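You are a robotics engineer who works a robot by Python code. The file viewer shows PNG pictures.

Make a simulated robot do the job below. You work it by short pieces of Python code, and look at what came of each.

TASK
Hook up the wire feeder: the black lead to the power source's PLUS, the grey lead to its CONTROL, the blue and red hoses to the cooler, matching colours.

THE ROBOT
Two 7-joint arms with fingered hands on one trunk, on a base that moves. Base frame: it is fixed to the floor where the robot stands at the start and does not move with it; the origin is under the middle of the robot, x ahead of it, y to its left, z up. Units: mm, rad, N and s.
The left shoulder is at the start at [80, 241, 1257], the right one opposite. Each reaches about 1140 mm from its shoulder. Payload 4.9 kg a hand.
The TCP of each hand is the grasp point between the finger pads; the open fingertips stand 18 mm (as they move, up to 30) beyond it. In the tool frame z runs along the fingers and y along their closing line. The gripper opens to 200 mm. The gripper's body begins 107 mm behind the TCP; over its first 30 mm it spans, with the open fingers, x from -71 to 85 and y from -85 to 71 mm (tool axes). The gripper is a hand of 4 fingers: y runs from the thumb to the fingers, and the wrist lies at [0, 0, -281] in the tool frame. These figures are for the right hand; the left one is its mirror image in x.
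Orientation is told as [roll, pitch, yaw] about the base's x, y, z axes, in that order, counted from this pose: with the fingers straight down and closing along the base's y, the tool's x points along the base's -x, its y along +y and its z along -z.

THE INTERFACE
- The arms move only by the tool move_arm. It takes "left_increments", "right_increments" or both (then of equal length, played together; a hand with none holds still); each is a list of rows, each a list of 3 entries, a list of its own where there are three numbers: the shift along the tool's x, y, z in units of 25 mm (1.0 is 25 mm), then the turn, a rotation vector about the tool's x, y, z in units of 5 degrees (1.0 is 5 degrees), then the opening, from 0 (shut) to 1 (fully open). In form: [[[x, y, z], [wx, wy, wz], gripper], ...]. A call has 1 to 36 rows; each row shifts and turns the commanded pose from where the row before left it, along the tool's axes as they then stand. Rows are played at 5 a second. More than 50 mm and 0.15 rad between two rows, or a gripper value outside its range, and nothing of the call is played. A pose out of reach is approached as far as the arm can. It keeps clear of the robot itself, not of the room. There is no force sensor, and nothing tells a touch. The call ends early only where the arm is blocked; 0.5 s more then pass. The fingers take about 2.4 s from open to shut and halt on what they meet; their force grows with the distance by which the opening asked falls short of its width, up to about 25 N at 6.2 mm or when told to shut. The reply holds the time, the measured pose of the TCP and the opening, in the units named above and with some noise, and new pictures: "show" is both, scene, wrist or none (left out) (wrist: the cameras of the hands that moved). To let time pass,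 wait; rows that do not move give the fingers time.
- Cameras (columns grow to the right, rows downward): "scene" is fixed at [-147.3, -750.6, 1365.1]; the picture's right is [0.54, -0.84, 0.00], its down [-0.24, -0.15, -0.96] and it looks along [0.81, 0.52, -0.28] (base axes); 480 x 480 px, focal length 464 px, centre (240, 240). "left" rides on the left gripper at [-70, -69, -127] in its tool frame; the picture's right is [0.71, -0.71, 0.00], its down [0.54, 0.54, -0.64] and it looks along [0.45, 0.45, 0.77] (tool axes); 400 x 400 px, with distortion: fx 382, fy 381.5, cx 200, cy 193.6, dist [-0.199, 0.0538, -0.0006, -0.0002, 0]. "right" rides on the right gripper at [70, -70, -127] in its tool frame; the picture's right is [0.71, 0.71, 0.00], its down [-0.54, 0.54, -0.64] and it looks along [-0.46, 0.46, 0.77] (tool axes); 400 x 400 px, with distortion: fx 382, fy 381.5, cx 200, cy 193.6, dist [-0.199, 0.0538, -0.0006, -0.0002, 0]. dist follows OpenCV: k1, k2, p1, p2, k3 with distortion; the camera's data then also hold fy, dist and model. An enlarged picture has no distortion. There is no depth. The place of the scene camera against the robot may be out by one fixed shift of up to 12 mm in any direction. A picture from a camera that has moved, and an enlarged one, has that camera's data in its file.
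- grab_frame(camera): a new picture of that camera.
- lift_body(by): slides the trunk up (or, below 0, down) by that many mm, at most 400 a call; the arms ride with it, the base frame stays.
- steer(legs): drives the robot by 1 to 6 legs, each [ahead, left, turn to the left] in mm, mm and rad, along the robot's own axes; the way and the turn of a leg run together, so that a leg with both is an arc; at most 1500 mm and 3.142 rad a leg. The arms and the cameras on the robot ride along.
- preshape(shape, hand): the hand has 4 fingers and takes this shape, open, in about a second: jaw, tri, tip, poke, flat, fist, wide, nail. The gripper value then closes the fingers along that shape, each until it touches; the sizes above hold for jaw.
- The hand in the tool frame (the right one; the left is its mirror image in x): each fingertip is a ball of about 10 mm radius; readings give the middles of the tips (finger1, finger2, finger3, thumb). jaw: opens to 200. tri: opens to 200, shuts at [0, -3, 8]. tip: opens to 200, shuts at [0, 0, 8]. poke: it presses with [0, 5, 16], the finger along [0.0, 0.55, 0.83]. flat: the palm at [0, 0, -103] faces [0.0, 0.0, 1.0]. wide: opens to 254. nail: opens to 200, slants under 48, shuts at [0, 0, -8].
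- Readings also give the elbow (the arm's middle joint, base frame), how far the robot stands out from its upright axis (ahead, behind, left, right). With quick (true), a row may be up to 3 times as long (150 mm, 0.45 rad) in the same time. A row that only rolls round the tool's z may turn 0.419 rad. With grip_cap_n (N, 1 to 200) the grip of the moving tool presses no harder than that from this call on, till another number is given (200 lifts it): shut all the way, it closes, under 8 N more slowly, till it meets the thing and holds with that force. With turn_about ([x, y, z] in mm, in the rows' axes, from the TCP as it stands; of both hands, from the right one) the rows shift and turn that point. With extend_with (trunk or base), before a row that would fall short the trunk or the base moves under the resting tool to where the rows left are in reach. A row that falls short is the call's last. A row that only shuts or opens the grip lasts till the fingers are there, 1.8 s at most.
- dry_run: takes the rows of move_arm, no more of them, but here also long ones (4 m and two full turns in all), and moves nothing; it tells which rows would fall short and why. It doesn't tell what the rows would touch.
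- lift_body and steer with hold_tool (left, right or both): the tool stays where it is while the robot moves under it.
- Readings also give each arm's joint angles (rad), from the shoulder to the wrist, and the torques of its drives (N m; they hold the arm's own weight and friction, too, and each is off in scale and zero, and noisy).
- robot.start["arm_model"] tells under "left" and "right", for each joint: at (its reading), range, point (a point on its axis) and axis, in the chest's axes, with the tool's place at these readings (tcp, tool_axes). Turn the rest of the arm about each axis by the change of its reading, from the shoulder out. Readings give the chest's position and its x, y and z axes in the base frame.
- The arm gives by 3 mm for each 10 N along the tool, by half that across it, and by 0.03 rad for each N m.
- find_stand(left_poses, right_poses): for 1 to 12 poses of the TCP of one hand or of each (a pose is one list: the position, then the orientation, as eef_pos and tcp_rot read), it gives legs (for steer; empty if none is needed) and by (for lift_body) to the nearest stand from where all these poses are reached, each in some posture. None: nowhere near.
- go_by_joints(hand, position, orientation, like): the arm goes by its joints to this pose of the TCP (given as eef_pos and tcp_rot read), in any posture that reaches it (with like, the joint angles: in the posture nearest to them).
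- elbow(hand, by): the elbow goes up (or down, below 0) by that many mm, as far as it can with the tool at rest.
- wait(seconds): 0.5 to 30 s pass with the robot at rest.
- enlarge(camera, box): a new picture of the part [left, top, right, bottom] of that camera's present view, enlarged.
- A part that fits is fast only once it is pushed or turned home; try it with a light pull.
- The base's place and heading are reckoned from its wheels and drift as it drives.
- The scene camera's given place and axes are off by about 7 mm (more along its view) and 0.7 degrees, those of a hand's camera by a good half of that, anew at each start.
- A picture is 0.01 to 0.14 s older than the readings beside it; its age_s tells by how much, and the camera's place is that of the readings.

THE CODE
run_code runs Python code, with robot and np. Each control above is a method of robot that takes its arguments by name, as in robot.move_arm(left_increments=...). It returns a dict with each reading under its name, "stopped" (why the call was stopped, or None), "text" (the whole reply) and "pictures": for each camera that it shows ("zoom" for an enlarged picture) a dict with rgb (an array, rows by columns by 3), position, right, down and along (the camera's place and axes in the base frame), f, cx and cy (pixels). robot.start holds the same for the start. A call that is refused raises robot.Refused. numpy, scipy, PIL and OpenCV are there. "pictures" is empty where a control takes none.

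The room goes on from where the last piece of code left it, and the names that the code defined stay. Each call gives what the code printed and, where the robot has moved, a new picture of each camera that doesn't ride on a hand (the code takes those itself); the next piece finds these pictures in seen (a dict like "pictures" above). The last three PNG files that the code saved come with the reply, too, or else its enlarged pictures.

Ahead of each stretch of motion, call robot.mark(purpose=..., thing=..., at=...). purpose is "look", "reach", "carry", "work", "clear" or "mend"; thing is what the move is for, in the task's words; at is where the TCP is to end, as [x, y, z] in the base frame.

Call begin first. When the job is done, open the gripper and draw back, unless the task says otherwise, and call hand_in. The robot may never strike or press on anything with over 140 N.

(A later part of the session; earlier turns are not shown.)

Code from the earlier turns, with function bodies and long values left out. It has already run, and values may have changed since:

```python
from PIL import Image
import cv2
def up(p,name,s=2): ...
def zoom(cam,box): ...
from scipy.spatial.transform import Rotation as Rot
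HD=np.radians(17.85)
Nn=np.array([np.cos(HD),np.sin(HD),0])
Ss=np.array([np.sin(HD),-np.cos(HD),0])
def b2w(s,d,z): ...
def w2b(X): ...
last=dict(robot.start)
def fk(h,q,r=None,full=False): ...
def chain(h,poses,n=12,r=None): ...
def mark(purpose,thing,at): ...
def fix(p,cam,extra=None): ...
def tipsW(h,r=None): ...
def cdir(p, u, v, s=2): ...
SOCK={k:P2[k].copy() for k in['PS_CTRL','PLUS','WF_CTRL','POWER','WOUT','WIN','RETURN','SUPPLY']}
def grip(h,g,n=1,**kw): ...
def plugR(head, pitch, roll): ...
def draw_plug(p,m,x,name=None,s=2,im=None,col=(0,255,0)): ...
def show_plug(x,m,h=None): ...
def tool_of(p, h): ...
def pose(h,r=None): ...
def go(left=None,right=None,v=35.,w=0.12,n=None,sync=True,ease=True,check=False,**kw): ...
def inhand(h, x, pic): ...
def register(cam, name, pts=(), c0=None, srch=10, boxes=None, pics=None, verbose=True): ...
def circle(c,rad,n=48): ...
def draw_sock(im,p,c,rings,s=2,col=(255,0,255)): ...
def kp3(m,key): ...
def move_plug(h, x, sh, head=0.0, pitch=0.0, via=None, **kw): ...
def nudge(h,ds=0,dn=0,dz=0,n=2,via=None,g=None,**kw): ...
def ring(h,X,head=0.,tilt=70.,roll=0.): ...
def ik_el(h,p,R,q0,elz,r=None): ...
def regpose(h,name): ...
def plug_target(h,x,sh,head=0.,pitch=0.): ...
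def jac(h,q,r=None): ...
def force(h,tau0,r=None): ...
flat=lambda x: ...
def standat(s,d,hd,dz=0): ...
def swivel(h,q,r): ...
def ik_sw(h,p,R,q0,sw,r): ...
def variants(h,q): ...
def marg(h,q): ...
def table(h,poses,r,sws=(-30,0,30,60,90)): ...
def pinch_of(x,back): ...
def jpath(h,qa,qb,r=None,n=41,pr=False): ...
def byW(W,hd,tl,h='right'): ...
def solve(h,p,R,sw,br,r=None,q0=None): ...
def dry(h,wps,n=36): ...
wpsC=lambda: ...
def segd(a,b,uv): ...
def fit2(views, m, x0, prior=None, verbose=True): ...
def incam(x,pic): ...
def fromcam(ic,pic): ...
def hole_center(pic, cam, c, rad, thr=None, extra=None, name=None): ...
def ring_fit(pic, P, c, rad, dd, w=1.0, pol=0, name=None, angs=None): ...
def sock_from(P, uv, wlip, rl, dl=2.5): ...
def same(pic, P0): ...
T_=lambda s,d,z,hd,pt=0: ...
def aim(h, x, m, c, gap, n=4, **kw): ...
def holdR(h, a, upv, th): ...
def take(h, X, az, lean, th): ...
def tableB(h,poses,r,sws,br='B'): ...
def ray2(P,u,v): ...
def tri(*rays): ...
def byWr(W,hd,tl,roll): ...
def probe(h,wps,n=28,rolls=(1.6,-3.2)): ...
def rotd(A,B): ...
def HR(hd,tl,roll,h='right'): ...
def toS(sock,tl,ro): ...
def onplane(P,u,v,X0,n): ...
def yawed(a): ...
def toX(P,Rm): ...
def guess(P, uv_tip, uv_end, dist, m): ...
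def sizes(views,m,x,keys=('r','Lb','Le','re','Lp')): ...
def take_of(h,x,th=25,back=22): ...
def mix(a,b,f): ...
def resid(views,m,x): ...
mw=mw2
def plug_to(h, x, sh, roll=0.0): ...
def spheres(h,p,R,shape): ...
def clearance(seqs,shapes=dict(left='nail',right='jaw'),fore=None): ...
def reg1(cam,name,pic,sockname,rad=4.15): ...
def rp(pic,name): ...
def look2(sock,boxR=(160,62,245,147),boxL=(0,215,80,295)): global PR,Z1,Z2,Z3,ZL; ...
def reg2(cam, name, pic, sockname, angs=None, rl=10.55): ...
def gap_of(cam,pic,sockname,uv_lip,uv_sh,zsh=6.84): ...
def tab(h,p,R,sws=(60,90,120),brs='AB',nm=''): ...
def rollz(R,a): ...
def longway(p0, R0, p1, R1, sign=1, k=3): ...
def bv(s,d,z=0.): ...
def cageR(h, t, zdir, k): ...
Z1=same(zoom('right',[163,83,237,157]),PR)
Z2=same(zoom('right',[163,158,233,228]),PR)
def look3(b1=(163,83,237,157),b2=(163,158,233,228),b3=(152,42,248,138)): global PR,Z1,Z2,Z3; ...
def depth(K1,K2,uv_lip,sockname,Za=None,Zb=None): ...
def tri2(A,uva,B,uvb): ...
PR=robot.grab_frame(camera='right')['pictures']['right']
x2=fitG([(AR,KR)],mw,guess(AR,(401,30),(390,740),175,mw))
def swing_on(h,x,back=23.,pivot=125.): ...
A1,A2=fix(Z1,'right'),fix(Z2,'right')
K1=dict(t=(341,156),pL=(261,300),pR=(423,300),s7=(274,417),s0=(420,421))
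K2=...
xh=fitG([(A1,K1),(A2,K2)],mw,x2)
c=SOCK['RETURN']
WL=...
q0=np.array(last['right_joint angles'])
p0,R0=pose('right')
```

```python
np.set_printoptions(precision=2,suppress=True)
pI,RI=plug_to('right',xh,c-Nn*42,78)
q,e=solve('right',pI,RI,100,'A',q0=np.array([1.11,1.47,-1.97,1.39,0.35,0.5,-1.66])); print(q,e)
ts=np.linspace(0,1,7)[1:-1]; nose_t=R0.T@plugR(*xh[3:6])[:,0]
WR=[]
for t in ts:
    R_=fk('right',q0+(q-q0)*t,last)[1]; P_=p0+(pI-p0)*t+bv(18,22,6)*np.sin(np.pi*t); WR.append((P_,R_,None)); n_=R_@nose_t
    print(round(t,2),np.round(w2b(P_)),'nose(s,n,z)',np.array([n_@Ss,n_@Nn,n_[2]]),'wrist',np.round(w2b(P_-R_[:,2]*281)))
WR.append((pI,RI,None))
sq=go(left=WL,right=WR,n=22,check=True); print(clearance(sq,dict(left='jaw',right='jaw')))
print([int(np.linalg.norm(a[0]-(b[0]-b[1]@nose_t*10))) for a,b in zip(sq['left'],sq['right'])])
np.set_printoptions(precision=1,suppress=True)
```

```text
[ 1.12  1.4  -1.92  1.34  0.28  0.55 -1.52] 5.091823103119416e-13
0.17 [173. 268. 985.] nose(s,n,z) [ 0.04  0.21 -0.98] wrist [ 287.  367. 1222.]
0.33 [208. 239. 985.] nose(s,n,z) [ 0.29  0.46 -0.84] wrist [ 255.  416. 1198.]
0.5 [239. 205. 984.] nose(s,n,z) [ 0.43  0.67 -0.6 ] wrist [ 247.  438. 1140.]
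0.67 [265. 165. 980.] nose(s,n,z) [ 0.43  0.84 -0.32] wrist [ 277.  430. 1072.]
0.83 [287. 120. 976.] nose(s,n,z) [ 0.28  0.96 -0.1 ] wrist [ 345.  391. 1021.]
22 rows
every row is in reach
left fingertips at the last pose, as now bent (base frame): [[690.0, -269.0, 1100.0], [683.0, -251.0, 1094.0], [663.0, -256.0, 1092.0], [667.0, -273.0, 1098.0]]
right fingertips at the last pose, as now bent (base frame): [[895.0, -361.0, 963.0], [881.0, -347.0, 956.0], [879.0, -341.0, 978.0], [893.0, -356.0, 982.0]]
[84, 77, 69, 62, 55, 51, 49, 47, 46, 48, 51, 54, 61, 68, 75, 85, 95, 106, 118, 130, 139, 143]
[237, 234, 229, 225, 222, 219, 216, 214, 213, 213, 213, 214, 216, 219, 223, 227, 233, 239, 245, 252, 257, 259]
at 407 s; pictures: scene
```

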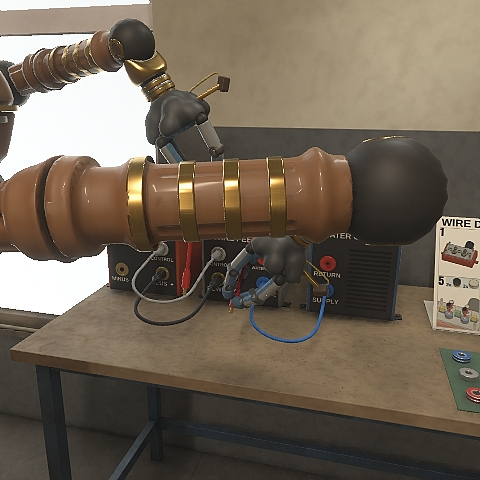

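```python
pl,Rl=pose('left'); RL1=cageR('left',bv(1,.0),bv(.35,-.1,-1),0); XL1=b2w(162,212,1095)
WL=[(pl*0.6+XL1*0.4+bv(-15,-10,0),Rot.from_matrix([Rl,RL1]).mean().as_matrix(),None),(XL1,RL1,None)]
RAMP=5.
sq=go(left=WL,right=WR,n=24,check=True); cl=clearance(sq,dict(left='jaw',right='jaw')); print(cl)
if min(cl)>35:
    mark('carry','red hose plug to the cooler RETURN',pI)
    go(left=WL,right=WR,n=24)
    look3(); up(PR,'pr.png')
```

```text
24 rows
every row is in reach
left fingertips at the last pose, as now bent (base frame): [[721.0, -270.0, 1090.0], [712.0, -253.0, 1084.0], [693.0, -259.0, 1082.0], [699.0, -276.0, 1088.0]]
right fingertips at the last pose, as now bent (base frame): [[895.0, -361.0, 963.0], [881.0, -347.0, 956.0], [879.0, -341.0, 978.0], [894.0, -356.0, 982.0]]
[85, 81, 77, 71, 65, 60, 58, 57, 57, 58, 62, 65, 68, 73, 78, 83, 89, 96, 102, 106, 110, 113, 115, 116]
left tcp(b) [ 160.   213.7 1094.1] err(s,d,z) [-2.   1.7 -0.9] rot err [-0.12 -0.1   0.37] grip 5.3 
  tips [[-15.8, 1.9, 8.6], [-0.9, 14.2, 9.3], [14.3, -0.8, 9.6], [0.0, -12.8, 9.4]] 
  q [0.042, 1.737, -1.543, 1.415, -1.557, 1.297, -0.66] tau [4.5, 45.5, 22.69, -4.93, 0.06, -0.16, 0.31] elbow(b) [-353.5  239.  1332.3]
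right tcp(b) [306.1  69.8 969.9] err(s,d,z) [-0.1 -2.2 -0.9] rot err [ 0.12  0.03 -0.42] grip 9.4 
  tips [[14.0, 0.1, 7.0], [0.3, 14.5, 9.4], [-16.0, 0.7, 8.7], [0.4, -13.7, 8.2]] 
  q [1.154, 1.325, -1.826, 1.365, 0.059, 0.525, -1.382] tau [1.46, 43.24, 12.36, 5.44, 1.74, 0.55, -0.37] elbow(b) [ 373.7  713.8 1138.8]
t 412.3 24 rows []
at 413 s; pictures: scene, z1.png, z2.png, pr.png
```

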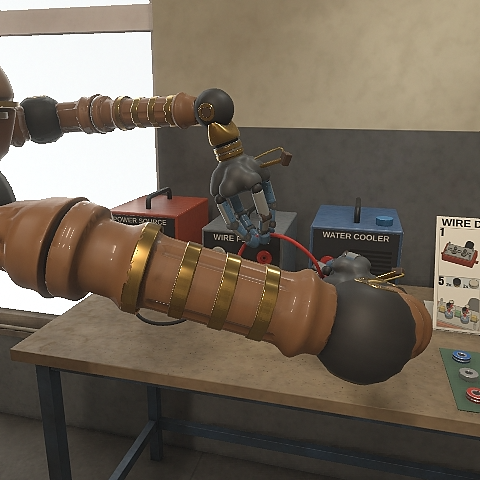

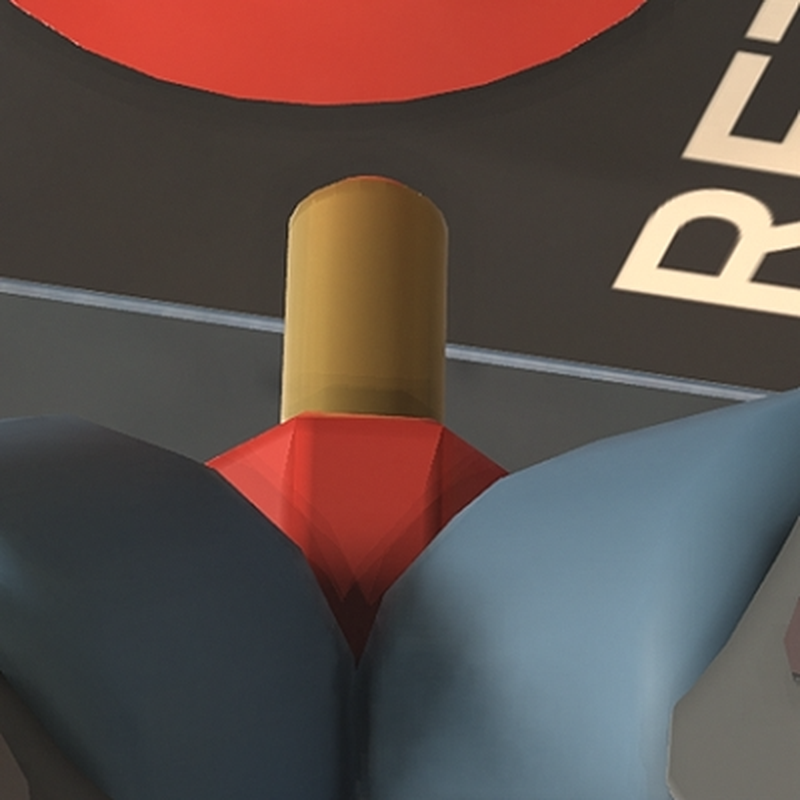

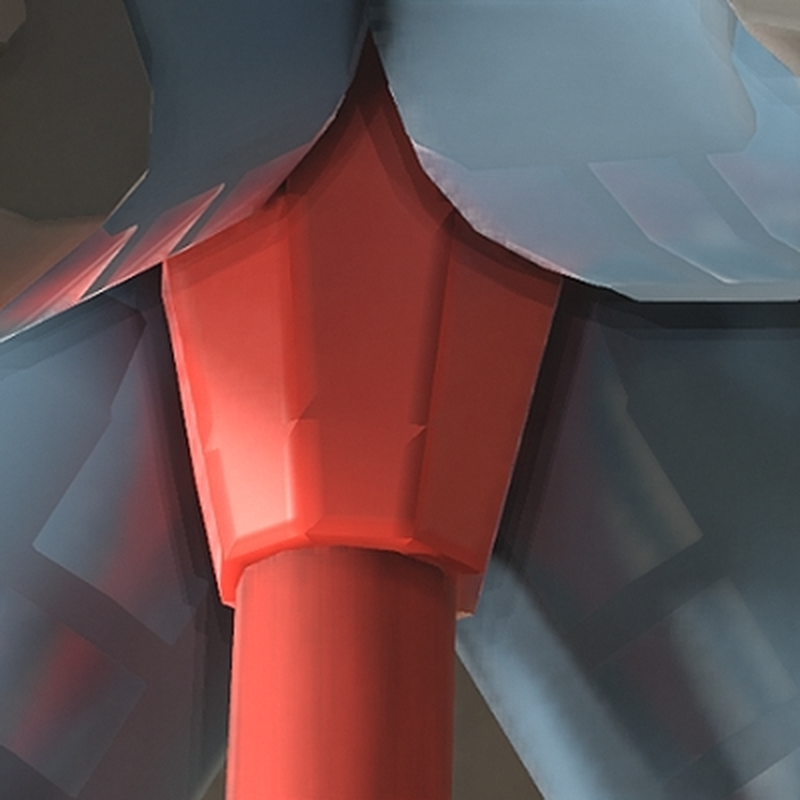

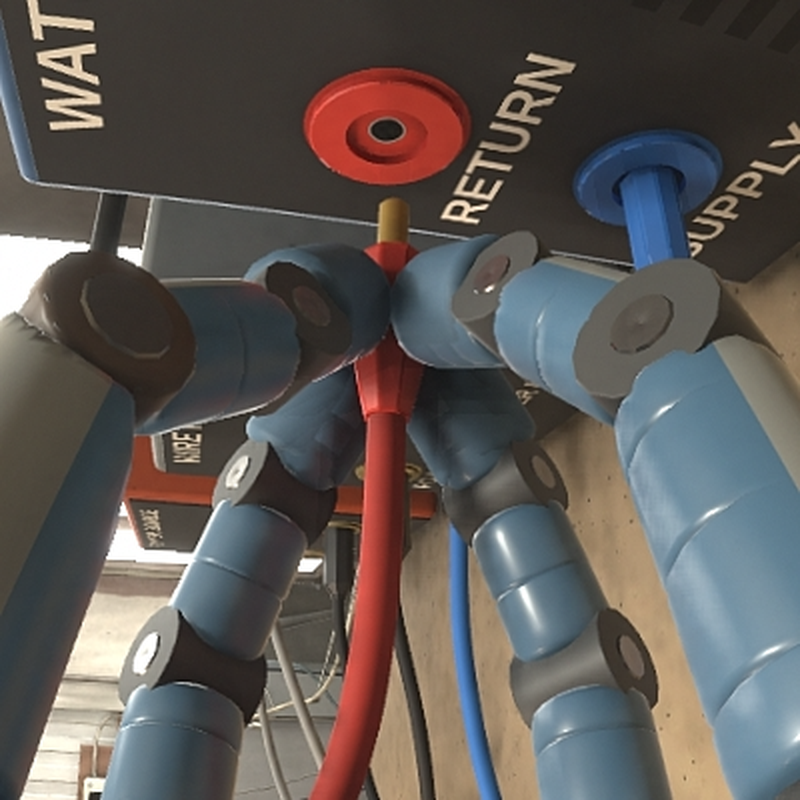

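```python
c=SOCK['RETURN']; print(w2b(c))
Z3=same(zoom('right',[146,17,242,113]),PR)
uv,s=reg2('right','rt1',Z3,'RETURN'); uvh,rh=hole_center(Z3,'right',c,4.15)
def sock_by_lip(P,s,c,rl=10.53):
    # slide the fitted lip circle along the line of sight until it has its true radius
    X=c-Nn*2.5+s[0]*Ss+[0,0,s[1]]; o=np.array(P['position']); return o+(X-o)*rl/s[2]+Nn*2.5
A1,A2,A3=fix(Z1,'right'),fix(Z2,'right'),fix(Z3,'right')
cs=sock_by_lip(A3,s,c); print('socket by lip',w2b(cs),'on plane',w2b(c+s[0]*Ss+[0,0,s[1]]))
K1=dict(t=(368,176),pL=(284,320),pR=(446,320),s7=(296,417),s0=(444,422))
K2=dict(b6=(165,268),e7=(305,542),e0=(414,546),e6=(226,566),e1=(482,575),e5=(222,600),e2=(472,614))
xh=fitG([(A1,K1),(A2,K2)],mw,np.r_[c-Nn*42,HD,0,1.36]); show_plug(xh,mw,'right'); draw_plug(A1,mw,xh,'z1.png'); draw_plug(A2,mw,xh,'z2.png')
```

```text
[300.2  -0.8 970.7]
ring 10.55 2.5 offset [-0.63, -1.32] r 10.43 inl 80 / 90
ring 10.426233446958008 2.5 offset [-0.01, 0.01] r 10.43 inl 83 / 90
hole seen at offset (s,z) [-0.53, -1.29] radius 4.09 inliers 72
socket by lip [298.2  -2.  969. ] on plane [299.6  -0.8 969.4]
rms 3.71 sd [0.1 0.4 0.1] [0.4 0.5 0.1] res [3, -8, 0, 3, 0, 1, -3, 5, 1, -13, 0, -1, -1, 0, -1, -1, 1, 2, 0, 3, 2, 0]
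shoulder(b) [297.6  36.3 967.4] tip(b) [297.4  19.5 966.9] head/pitch/roll [ 0.6 -1.7 79.4]
  angle to tool z 27.0 tips in plug axes (nose,right,up): [array([-23.4,   9.4,  15.6]), array([-30.3,  11.4,  -3.1]), array([-32. ,  -9.8,  -5.8]), array([-22.5,  -9.9,  13.8])]
at 413 s; pictures: rt1.png, z1.png, z2.png
```

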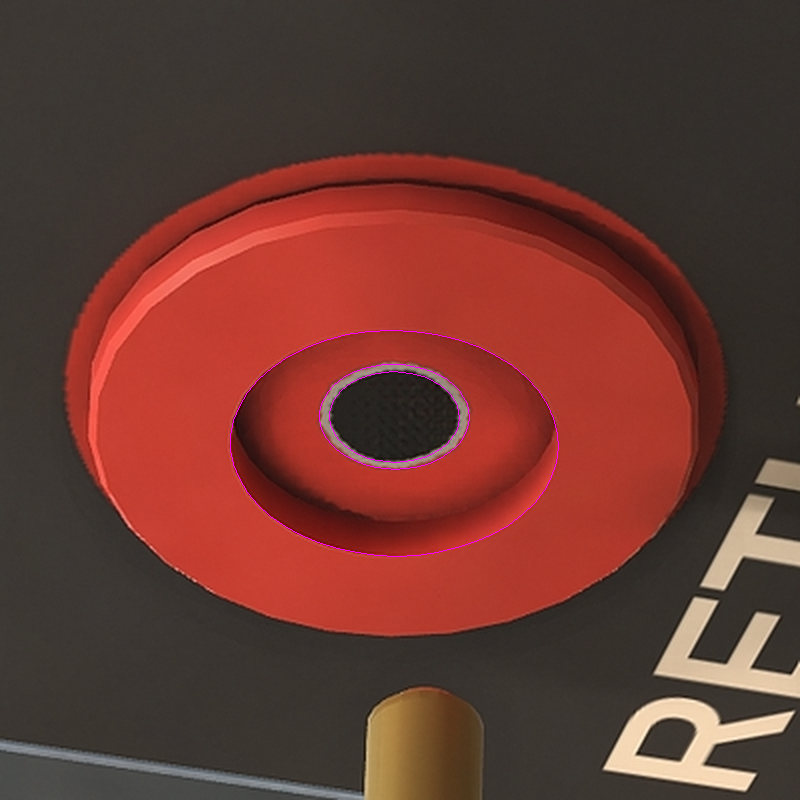

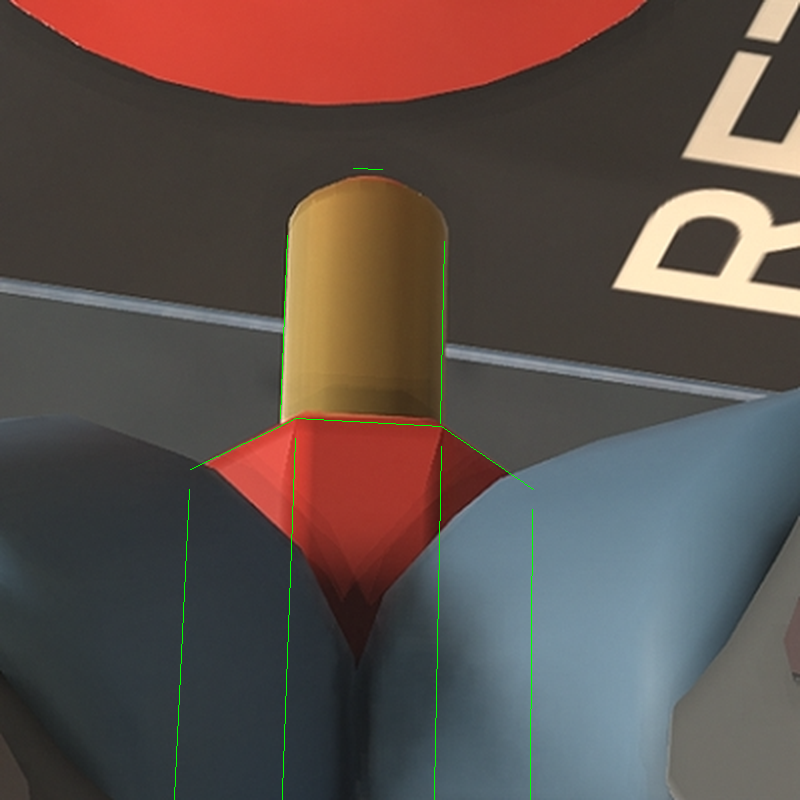

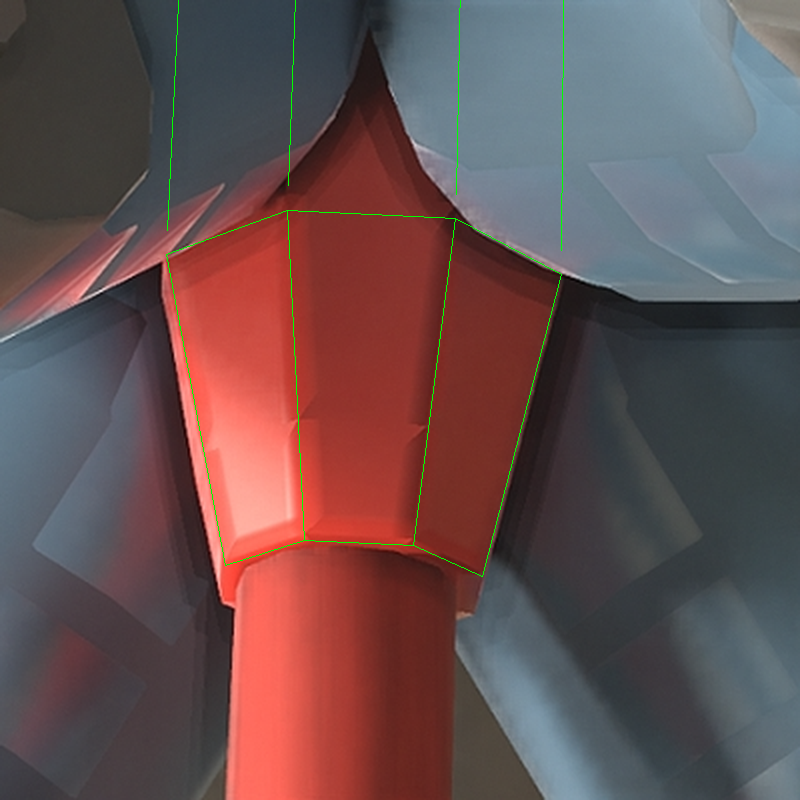

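```python
def enh(pic,name,box=None,s=4,ch=None):
    a=np.asarray(pic['rgb']).astype('uint8'); g=cv2.cvtColor(a,cv2.COLOR_RGB2LAB)[...,0]
    g=cv2.createCLAHE(6.0,(6,6)).apply(g); im=Image.fromarray(g)
    if box: im=im.crop([b//2 for b in box])
    im.resize((im.width*s,im.height*s),Image.BICUBIC).save(name)
enh(Z2,'e2.png',box=(140,160,600,640)); enh(Z1,'e1.png',box=(160,140,560,540))
```

```text
at 413 s; pictures: e2.png, e1.png
```

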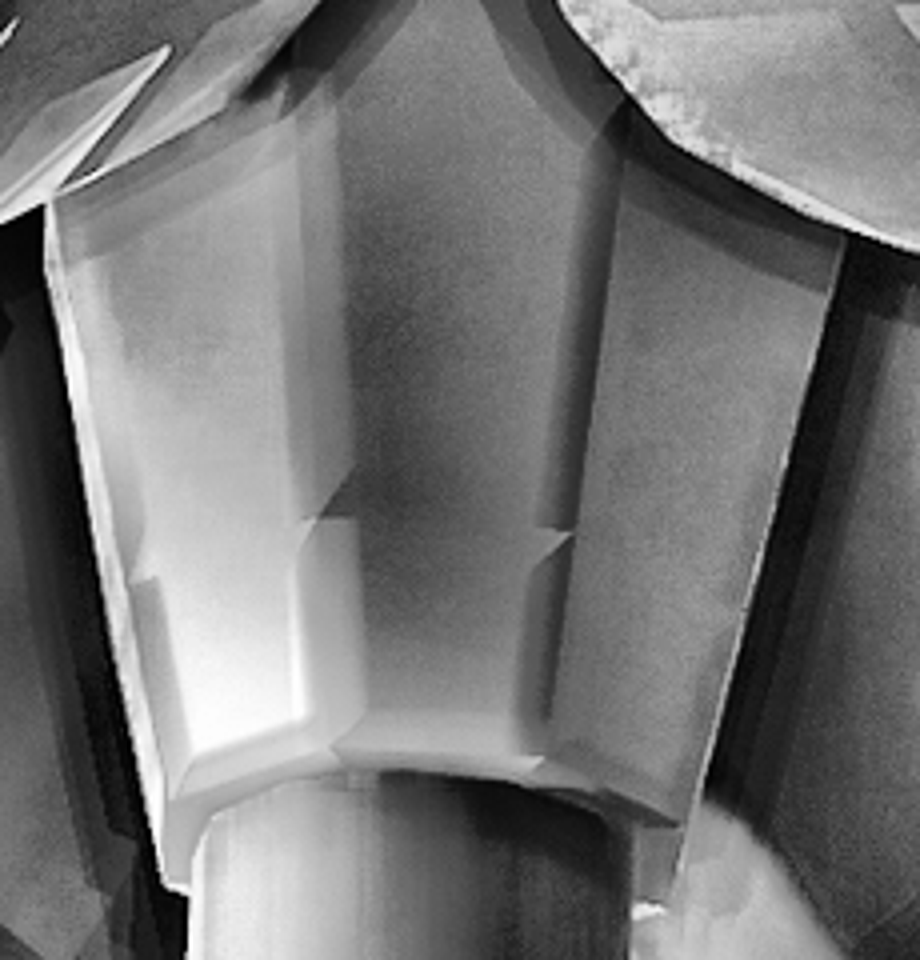

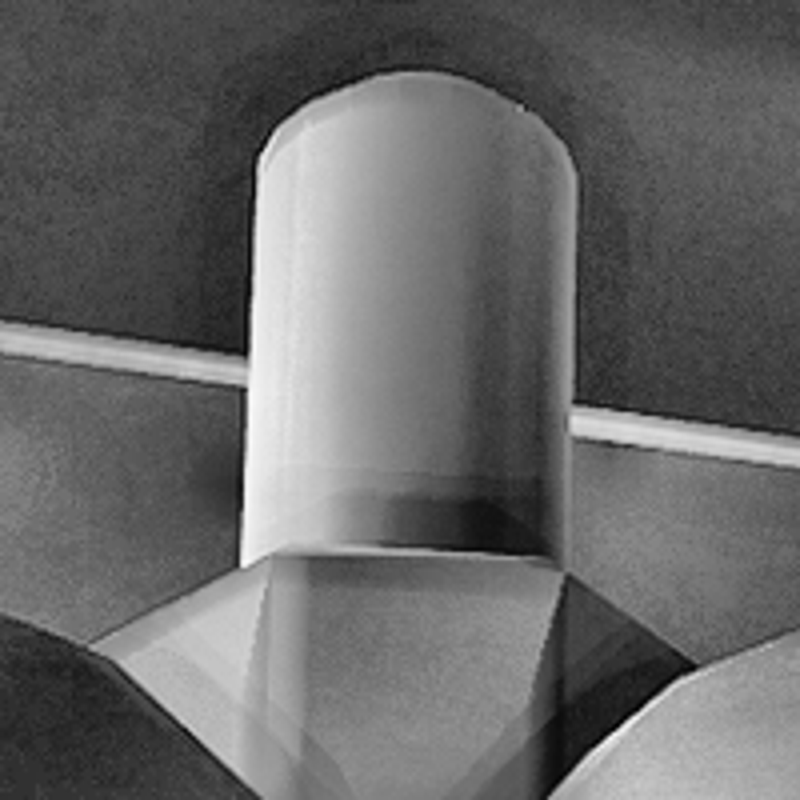

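```python
K1={'t':(369,175),'pL':(284.5,320),'pR':(446.5,320),'s7':(296,417.5),'s0':(443,425.5),'E:s6:s7':(207.5,461),'E:s0:s1':(508.5,473)}
K2={'e7':(305.5,534.5),'e0':(412,538.5),'e6':(226,558.5),'e1':(480.5,573),'e5':(222,603),'e2':(475,614),'b5':(162,292.5),'E:b1:e1':(558,290)}
x0=np.r_[c-Nn*40,HD,0,1.36]
xh=fit2([(A1,K1),(A2,K2)],mw,x0); show_plug(xh,mw,'right')
ringc=np.mean(tipsW('right'),axis=0)
xh2=fit2([(A1,K1),(A2,K2)],mw,x0,prior=lambda x:[((ringc-x[:3])@plugR(*x[3:6])[:,2]-0.2)/0.4]); show_plug(xh2,mw,'right')
draw_plug(A1,mw,xh2,'z1.png'); draw_plug(A2,mw,xh2,'z2.png')
```

```text
rms 6.04 sd [0.1 0.3 0.1] [0.3 0.1 0.3] res [2, -1, 0, 3, 1, 0, -1, 0, -1, 0, -1, -1, 2, 1, -2, 2, 4, -1, -1, -2, 0, -1, 0, 29, 0]
shoulder(b) [297.9  36.7 967.5] tip(b) [297.4  19.9 966.9] head/pitch/roll [ 1.9 -2.1 79.4]
  angle to tool z 25.6 tips in plug axes (nose,right,up): [array([-23.3,   9.5,  14.7]), array([-29.8,  11.4,  -4.2]), array([-31.5,  -9.7,  -7. ]), array([-22.5,  -9.8,  12.9])]
rms 6.58 sd [0.1 0.3 0.1] [0.3 0.1 0.3] res [2, 0, 0, 3, 1, -1, -1, 0, -1, 0, -1, -1, 2, 1, -2, 2, 4, 0, -2, -2, 0, -1, 0, 30, 1, 13]
shoulder(b) [298.2  36.9 967.5] tip(b) [297.6  20.1 966.9] head/pitch/roll [ 2.1 -2.1 79.4]
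  angle to tool z 25.4 tips in plug axes (nose,right,up): [array([-23.2,   9.5,  14.3]), array([-29.5,  11.4,  -4.6]), array([-31.2,  -9.7,  -7.4]), array([-22.3,  -9.8,  12.6])]
at 413 s; pictures: z1.png, z2.png
```

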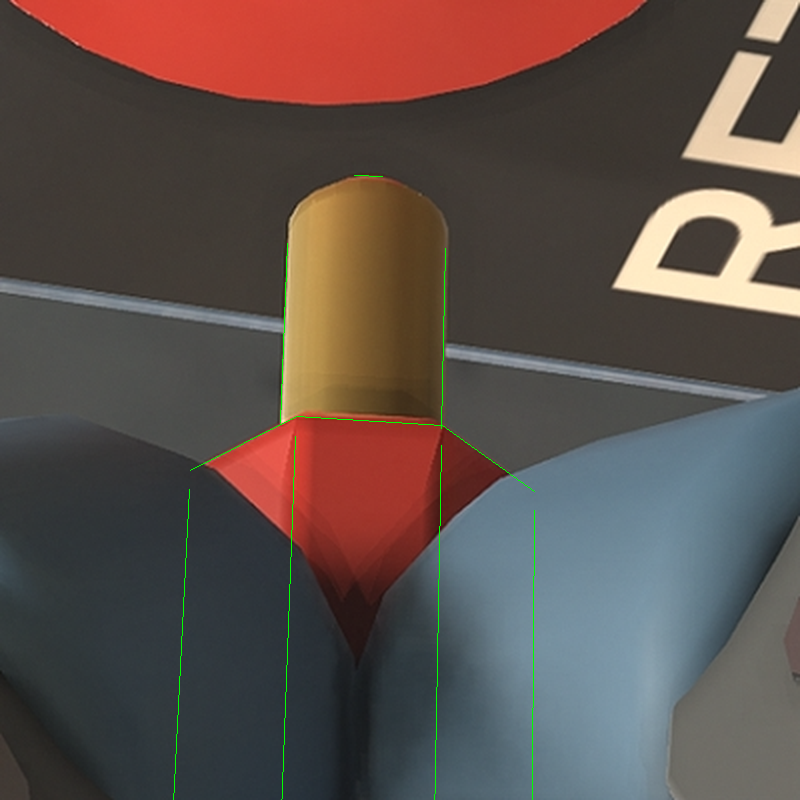

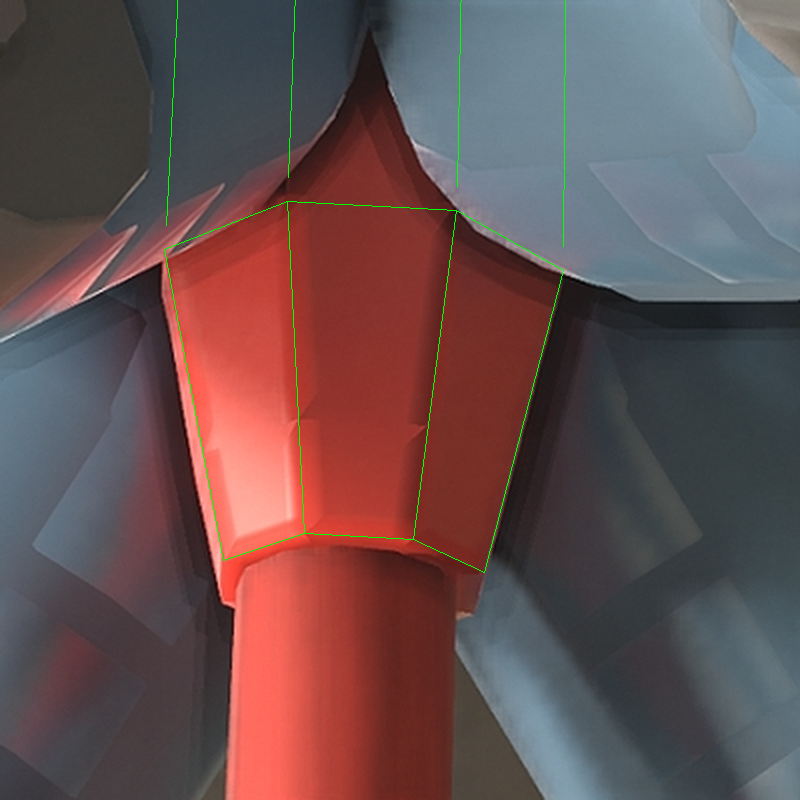

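```python
register('right','rt1',pts=[(cdir(Z3,*uvh),c)])
B3=rp(Z3,'rt1'); s1=ring_fit(Z3,B3,c,10.5,2.5,w=0.6)
ZB_=zoom('right',[276,42,372,138]); BB=rp(ZB_,'rt1')
s2=ring_fit(ZB_,BB,SOCK['SUPPLY'],10.5,2.5,w=1.2,angs=np.radians(np.linspace(-100,100,50)))
for pic,P,cc,nm in((Z3,B3,c,'red'),(ZB_,BB,SOCK['SUPPLY'],'blue')):
    s3=ring_fit(pic,P,cc,20.3,2.5,w=1.0,angs=np.radians(np.r_[np.linspace(70,150,20),np.linspace(215,290,20)]))
im=Image.fromarray(np.asarray(ZB_['rgb']).astype('uint8')).resize((800,800),Image.LANCZOS); draw_sock(im,BB,SOCK['SUPPLY'],[(10.5,2.5),(20.3,2.5)]); im.save('zb.png')
pt_,Rt_=tool_of(PR,'right'); M=plugR(*xh[3:6]); print('ring centre in plug axes',M.T@(pt_+Rt_@np.mean(last['right_fingertips'],axis=0)-xh[:3]))
```

```text
rt1 44 matches; corr [-1.  -0.2 -1.3] [-0.05 -0.08 -0.01] sd [0.29, 0.32, 0.38] rms 0.23
ring 10.5 2.5 offset [-0.14, -0.04] r 10.46 inl 83 / 90
ring 10.5 2.5 offset [-0.18, -0.01] r 10.45 inl 45 / 50
ring 20.3 2.5 offset [0.33, 0.1] r 19.35 inl 33 / 40
ring 20.3 2.5 offset [-0.58, -0.09] r 19.11 inl 22 / 40
ring centre in plug axes [-25.3   0.4   2.1]
at 413 s; pictures: zb.png
```

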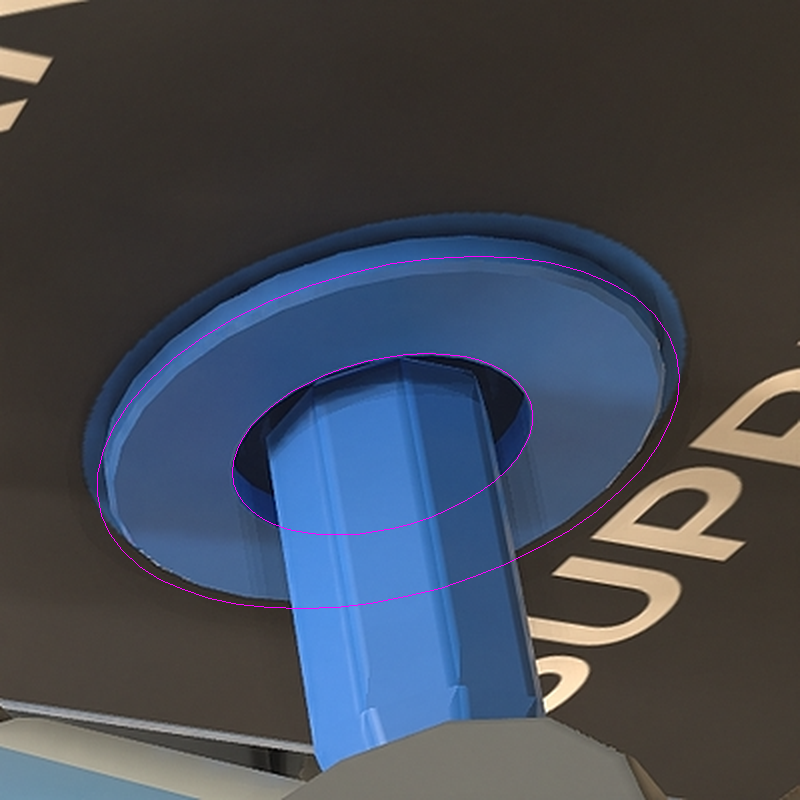

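```python
A1,A2=rp(Z1,'rt1'),rp(Z2,'rt1'); K2.pop('b5',None)
xh=fit2([(A1,K1),(A2,K2)],mw,xh); regpose('right','rt1'); show_plug(xh,mw,'right')
aim('right',xh,mw,c,3.0,n=5,grip_cap_n=12)
look3(b3=(150,50,246,146)); uv,s=reg2('right','rt2',Z3,'RETURN',rl=10.45); enh(Z2,'z2.png',box=(140,160,600,640))
```

```text
rms 1.45 sd [0.1 0.3 0.1] [0.3 0.1 0.4] res [2, 0, 0, 3, 0, 0, -1, 0, -1, 0, -1, 0, 2, 1, -2, 2, 4, 0, -1, -2, 0, -1, 0]
shoulder(b) [299.   37.2 968.9] tip(b) [298.4  20.4 968.3] head/pitch/roll [ 2.  -2.1 79.4]
  angle to tool z 25.5 tips in plug axes (nose,right,up): [array([-22.8,  10.7,  13.3]), array([-29.2,  12.5,  -5.6]), array([-30.9,  -8.6,  -8.3]), array([-21.9,  -8.7,  11.6])]
right tcp(b) [307.   53.6 971.5] err(s,d,z) [ 0.8 -0.5  0.2] rot err [-0.06 -0.06 -0.01] grip 9.4 
  tips [[14.0, 0.1, 7.0], [0.3, 14.5, 9.4], [-16.0, 0.7, 8.7], [0.4, -13.7, 8.2]] 
  q [1.129, 1.3, -1.803, 1.346, 0.105, 0.497, -1.449] tau [1.48, 44.36, 12.04, 5.29, 1.41, 0.64, -0.36] elbow(b) [ 371.6  702.7 1127.9]
t 414.4 5 rows []
ring 10.45 2.5 offset [-0.85, -2.48] r 10.57 inl 70 / 90
ring 10.569513692993363 2.5 offset [-0.01, 0.0] r 10.58 inl 77 / 90
at 414 s; pictures: scene, z1.png, rt2.png, z2.png
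```

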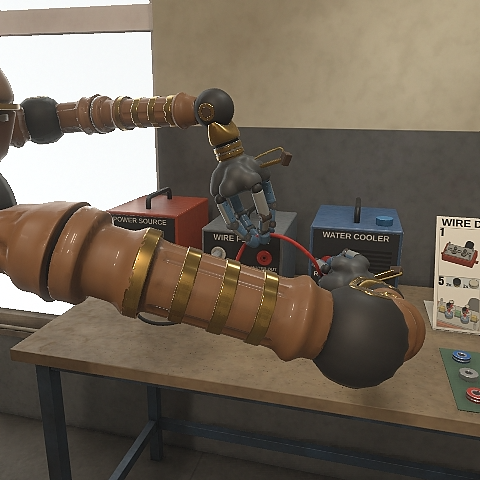

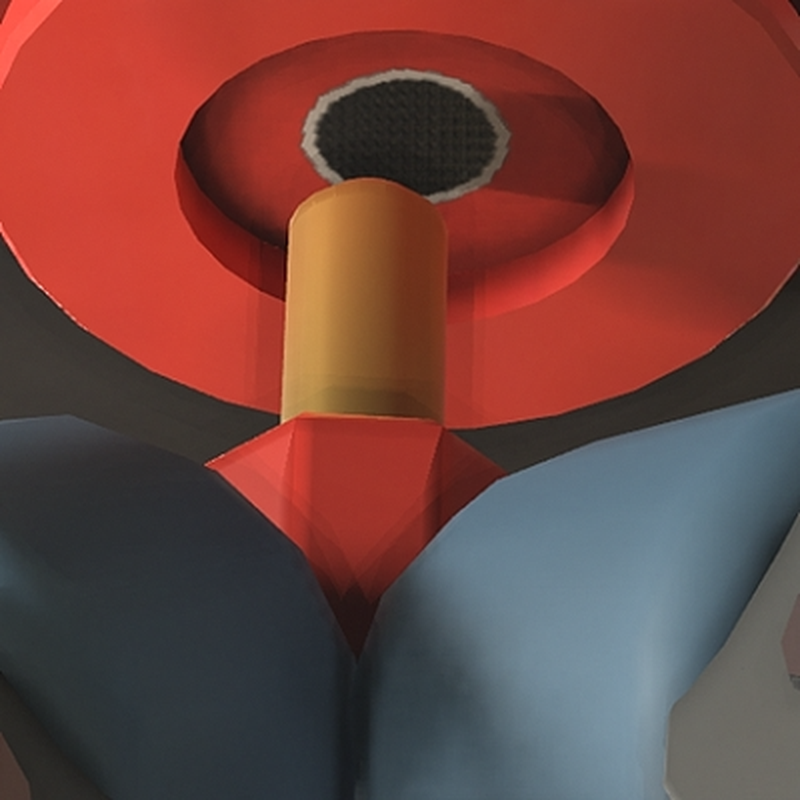

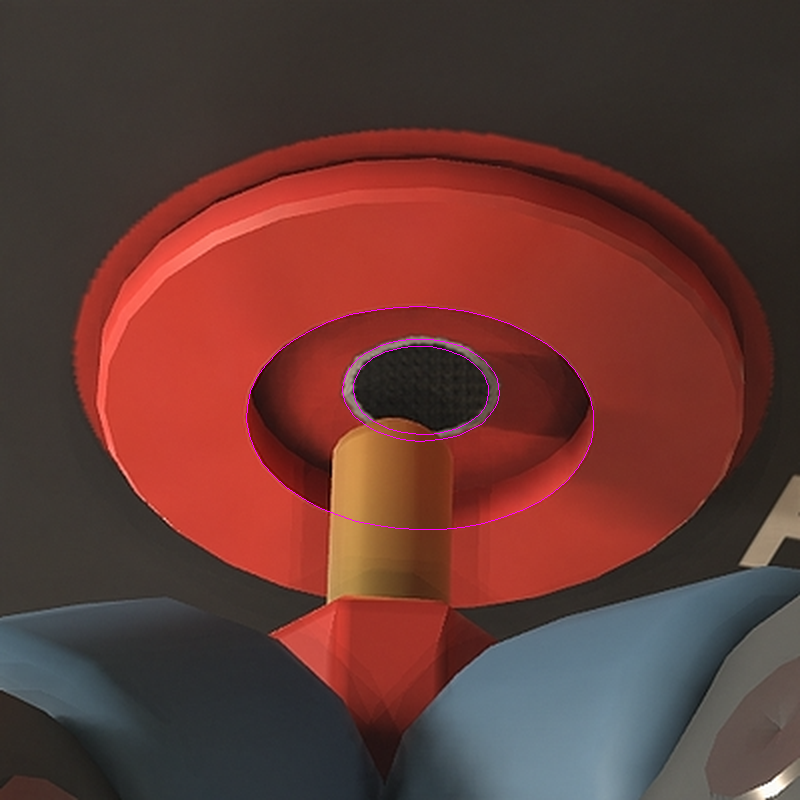

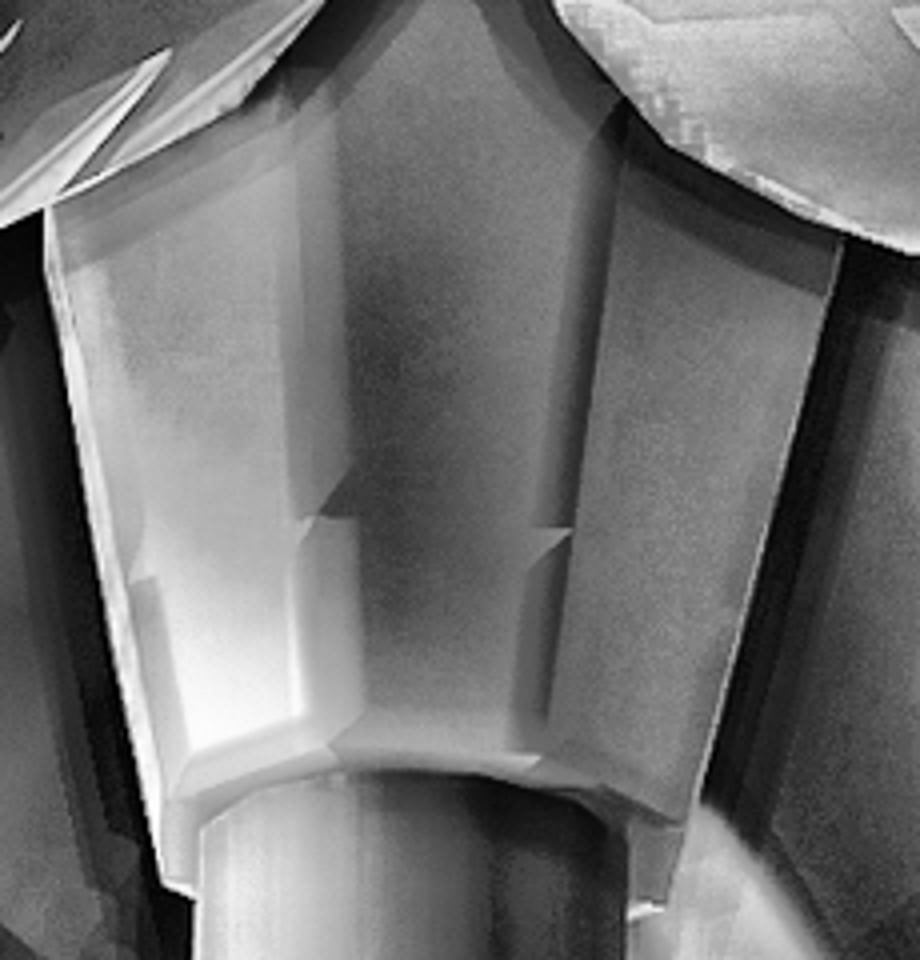

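```python
A1,A2,A3=fix(Z1,'right'),fix(Z2,'right'),fix(Z3,'right')
K1={'t':(369,177),'pL':(285,320),'pR':(446.5,320),'s7':(296,418.5),'s0':(443,426.5),'E:s6:s7':(207.5,462),'E:s0:s1':(503,471)}
K2={'e7':(304.5,533.5),'e0':(411,537.5),'e6':(225,557.5),'e1':(479.5,572),'e5':(221.5,602),'e2':(473,613),'E:b1:e1':(557.5,290)}
xh=fit2([(A1,K1),(A2,K2)],mw,np.r_[c-Nn*20,HD,0,1.38]); show_plug(xh,mw)
tip=xh[:3]+plugR(*xh[3:6])[:,0]*mw['Lp']
for rl in (10.46,10.52,10.58):
    cs=sock_by_lip(A3,s,c,rl); dlt=cs-tip; print(rl,'socket minus tip (s,n,z)',np.round([dlt@Ss,dlt@Nn,dlt[2]],2).tolist())
```

```text
rms 1.46 sd [0.1 0.3 0.1] [0.3 0.1 0.4] res [2, 0, 0, 3, 1, 0, -1, 1, -1, 0, -1, 0, 2, 1, -2, 2, 4, 0, -2, -2, 1, -1, 0]
shoulder(b) [300.3  21.1 970.1] tip(b) [300.1   4.3 970.1] head/pitch/roll [ 0.4 -0.1 79.1]
10.46 socket minus tip (s,n,z) [0.81, 3.75, -1.5]
10.52 socket minus tip (s,n,z) [-0.01, 4.42, -1.7]
10.58 socket minus tip (s,n,z) [-0.83, 5.09, -1.91]
at 414 s; pictures: none, as the robot has not moved
```

```python
tau0=np.array(last['right_joint torques'])
mark('work','press the red hose plug into the cooler RETURN',pose('right')[0]+Nn*21)
nudge('right',0,1.5,-2.0,n=2)
Za=zoom('right',[163,83,237,157]); up(Za,'za.png')
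```

```text
right tcp(b) [306.3  52.  971.3] err(s,d,z) [ 0.1 -0.6  1.9] rot err [-0.17 -0.05 -0.1 ] grip 9.4 
  tips [[14.0, 0.1, 7.0], [0.3, 14.5, 9.4], [-16.0, 0.7, 8.7], [0.4, -13.7, 8.2]] 
  q [1.127, 1.299, -1.801, 1.342, 0.103, 0.499, -1.447] tau [1.1, 44.6, 11.9, 5.1, 1.55, 0.83, -0.37] elbow(b) [ 366.   704.8 1126.4]
t 415.7 2 rows []
at 416 s; pictures: scene, za.png
```

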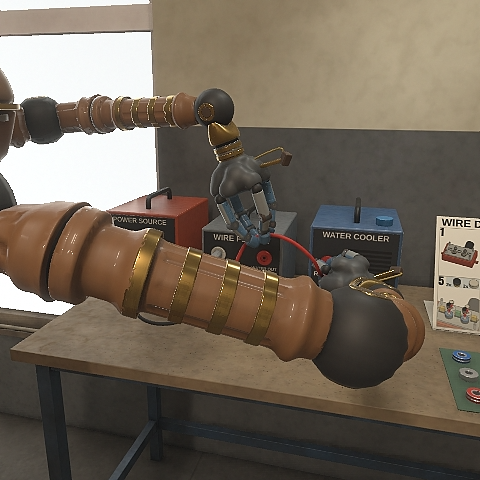

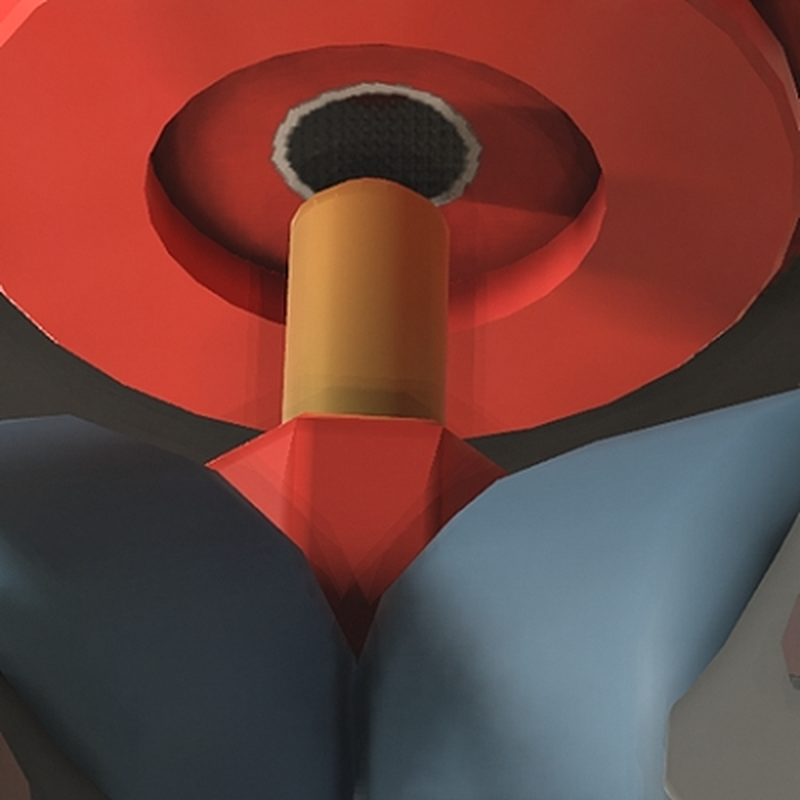

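```python
nudge('right',0.2,12,-0.2,n=4); force('right',tau0)
look3(b3=(150,70,246,166))
```

```text
right tcp(b) [307.8  41.1 971. ] err(s,d,z) [1.4 0.5 1.9] rot err [-0.06 -0.1   0.07] grip 9.5 
  tips [[13.5, -0.3, 6.1], [0.3, 14.5, 9.4], [-15.9, -0.4, 7.8], [0.4, -13.7, 8.2]] 
  q [1.096, 1.295, -1.792, 1.302, 0.101, 0.513, -1.442] tau [0.35, 45.46, 12.81, 3.28, 1.69, -0.31, -0.31] elbow(b) [ 364.5  690.6 1123. ]
t 416.9 4 rows []
hand pushes with (s,n,z) N [ 2.   6.  -0.5] resid [-0.5  0.5 -0.2 -0.5  0.   0.2  0. ]
at 417 s; pictures: scene, z1.png, z2.png
```

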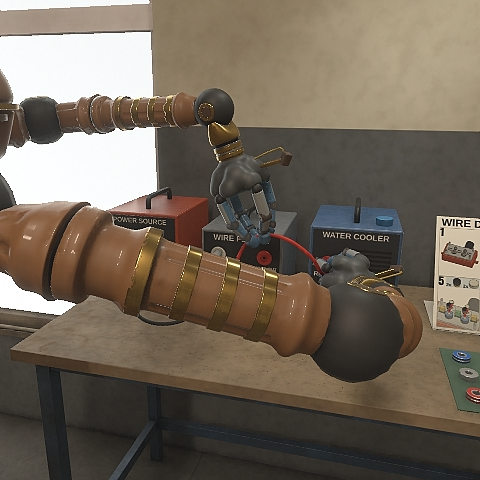

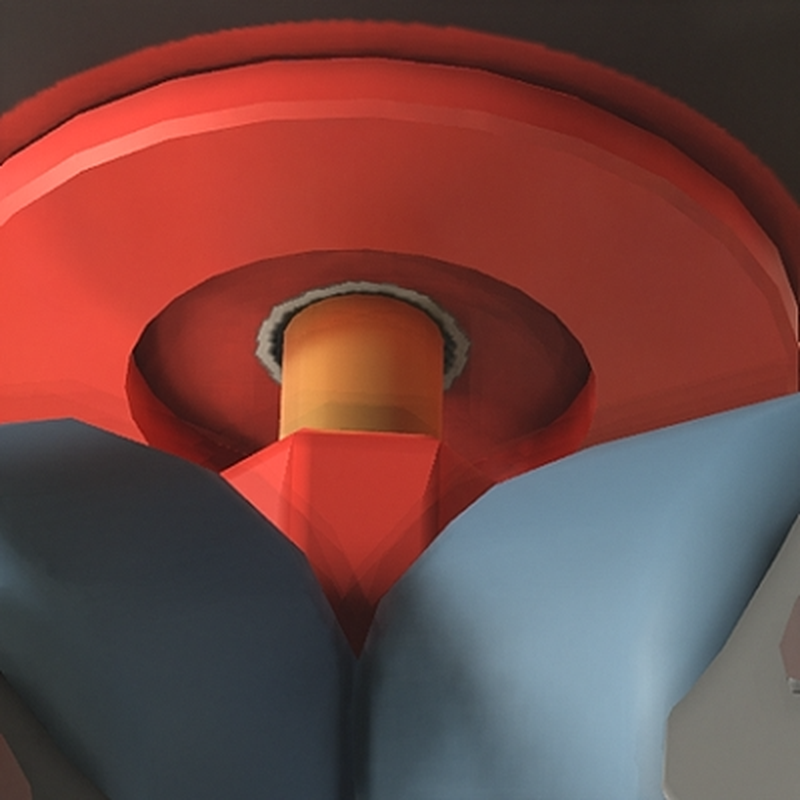

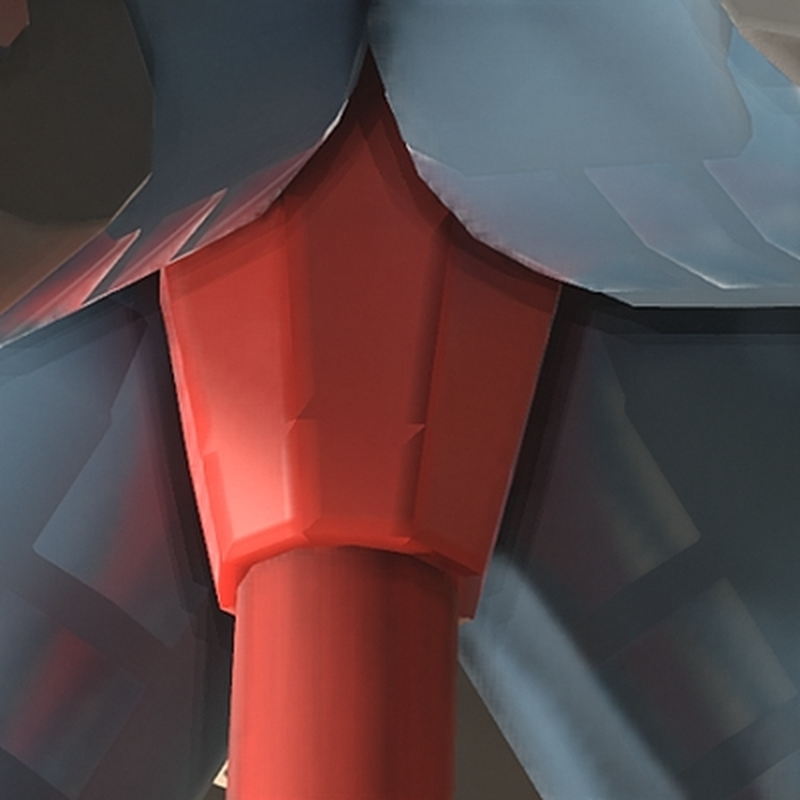

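```python
nudge('right',-1.2,16,0,n=4,via=(-1.0,3,0),grip_cap_n=20); force('right',tau0)
look3(b3=(150,70,246,166))
```

```text
right tcp(b) [306.7  30.2 971.1] err(s,d,z) [1.5 5.6 1.9] rot err [-0.08 -0.19  0.09] grip 9.9 
  tips [[12.3, 0.9, 6.6], [0.3, 14.5, 9.4], [-15.7, 0.4, 8.4], [-0.5, -12.8, 7.8]] 
  q [1.065, 1.293, -1.784, 1.264, 0.098, 0.522, -1.435] tau [-1.94, 46.27, 13.97, 1.81, 2.2, -2.37, -0.37] elbow(b) [ 362.8  676.8 1126.8]
t 418.1 4 rows []
hand pushes with (s,n,z) N [ 4.2 18.1 -1.9] resid [-0.2  0.7 -0.5 -0.1  0.2  0.  -0. ]
at 419 s; pictures: scene, z1.png, z2.png
```

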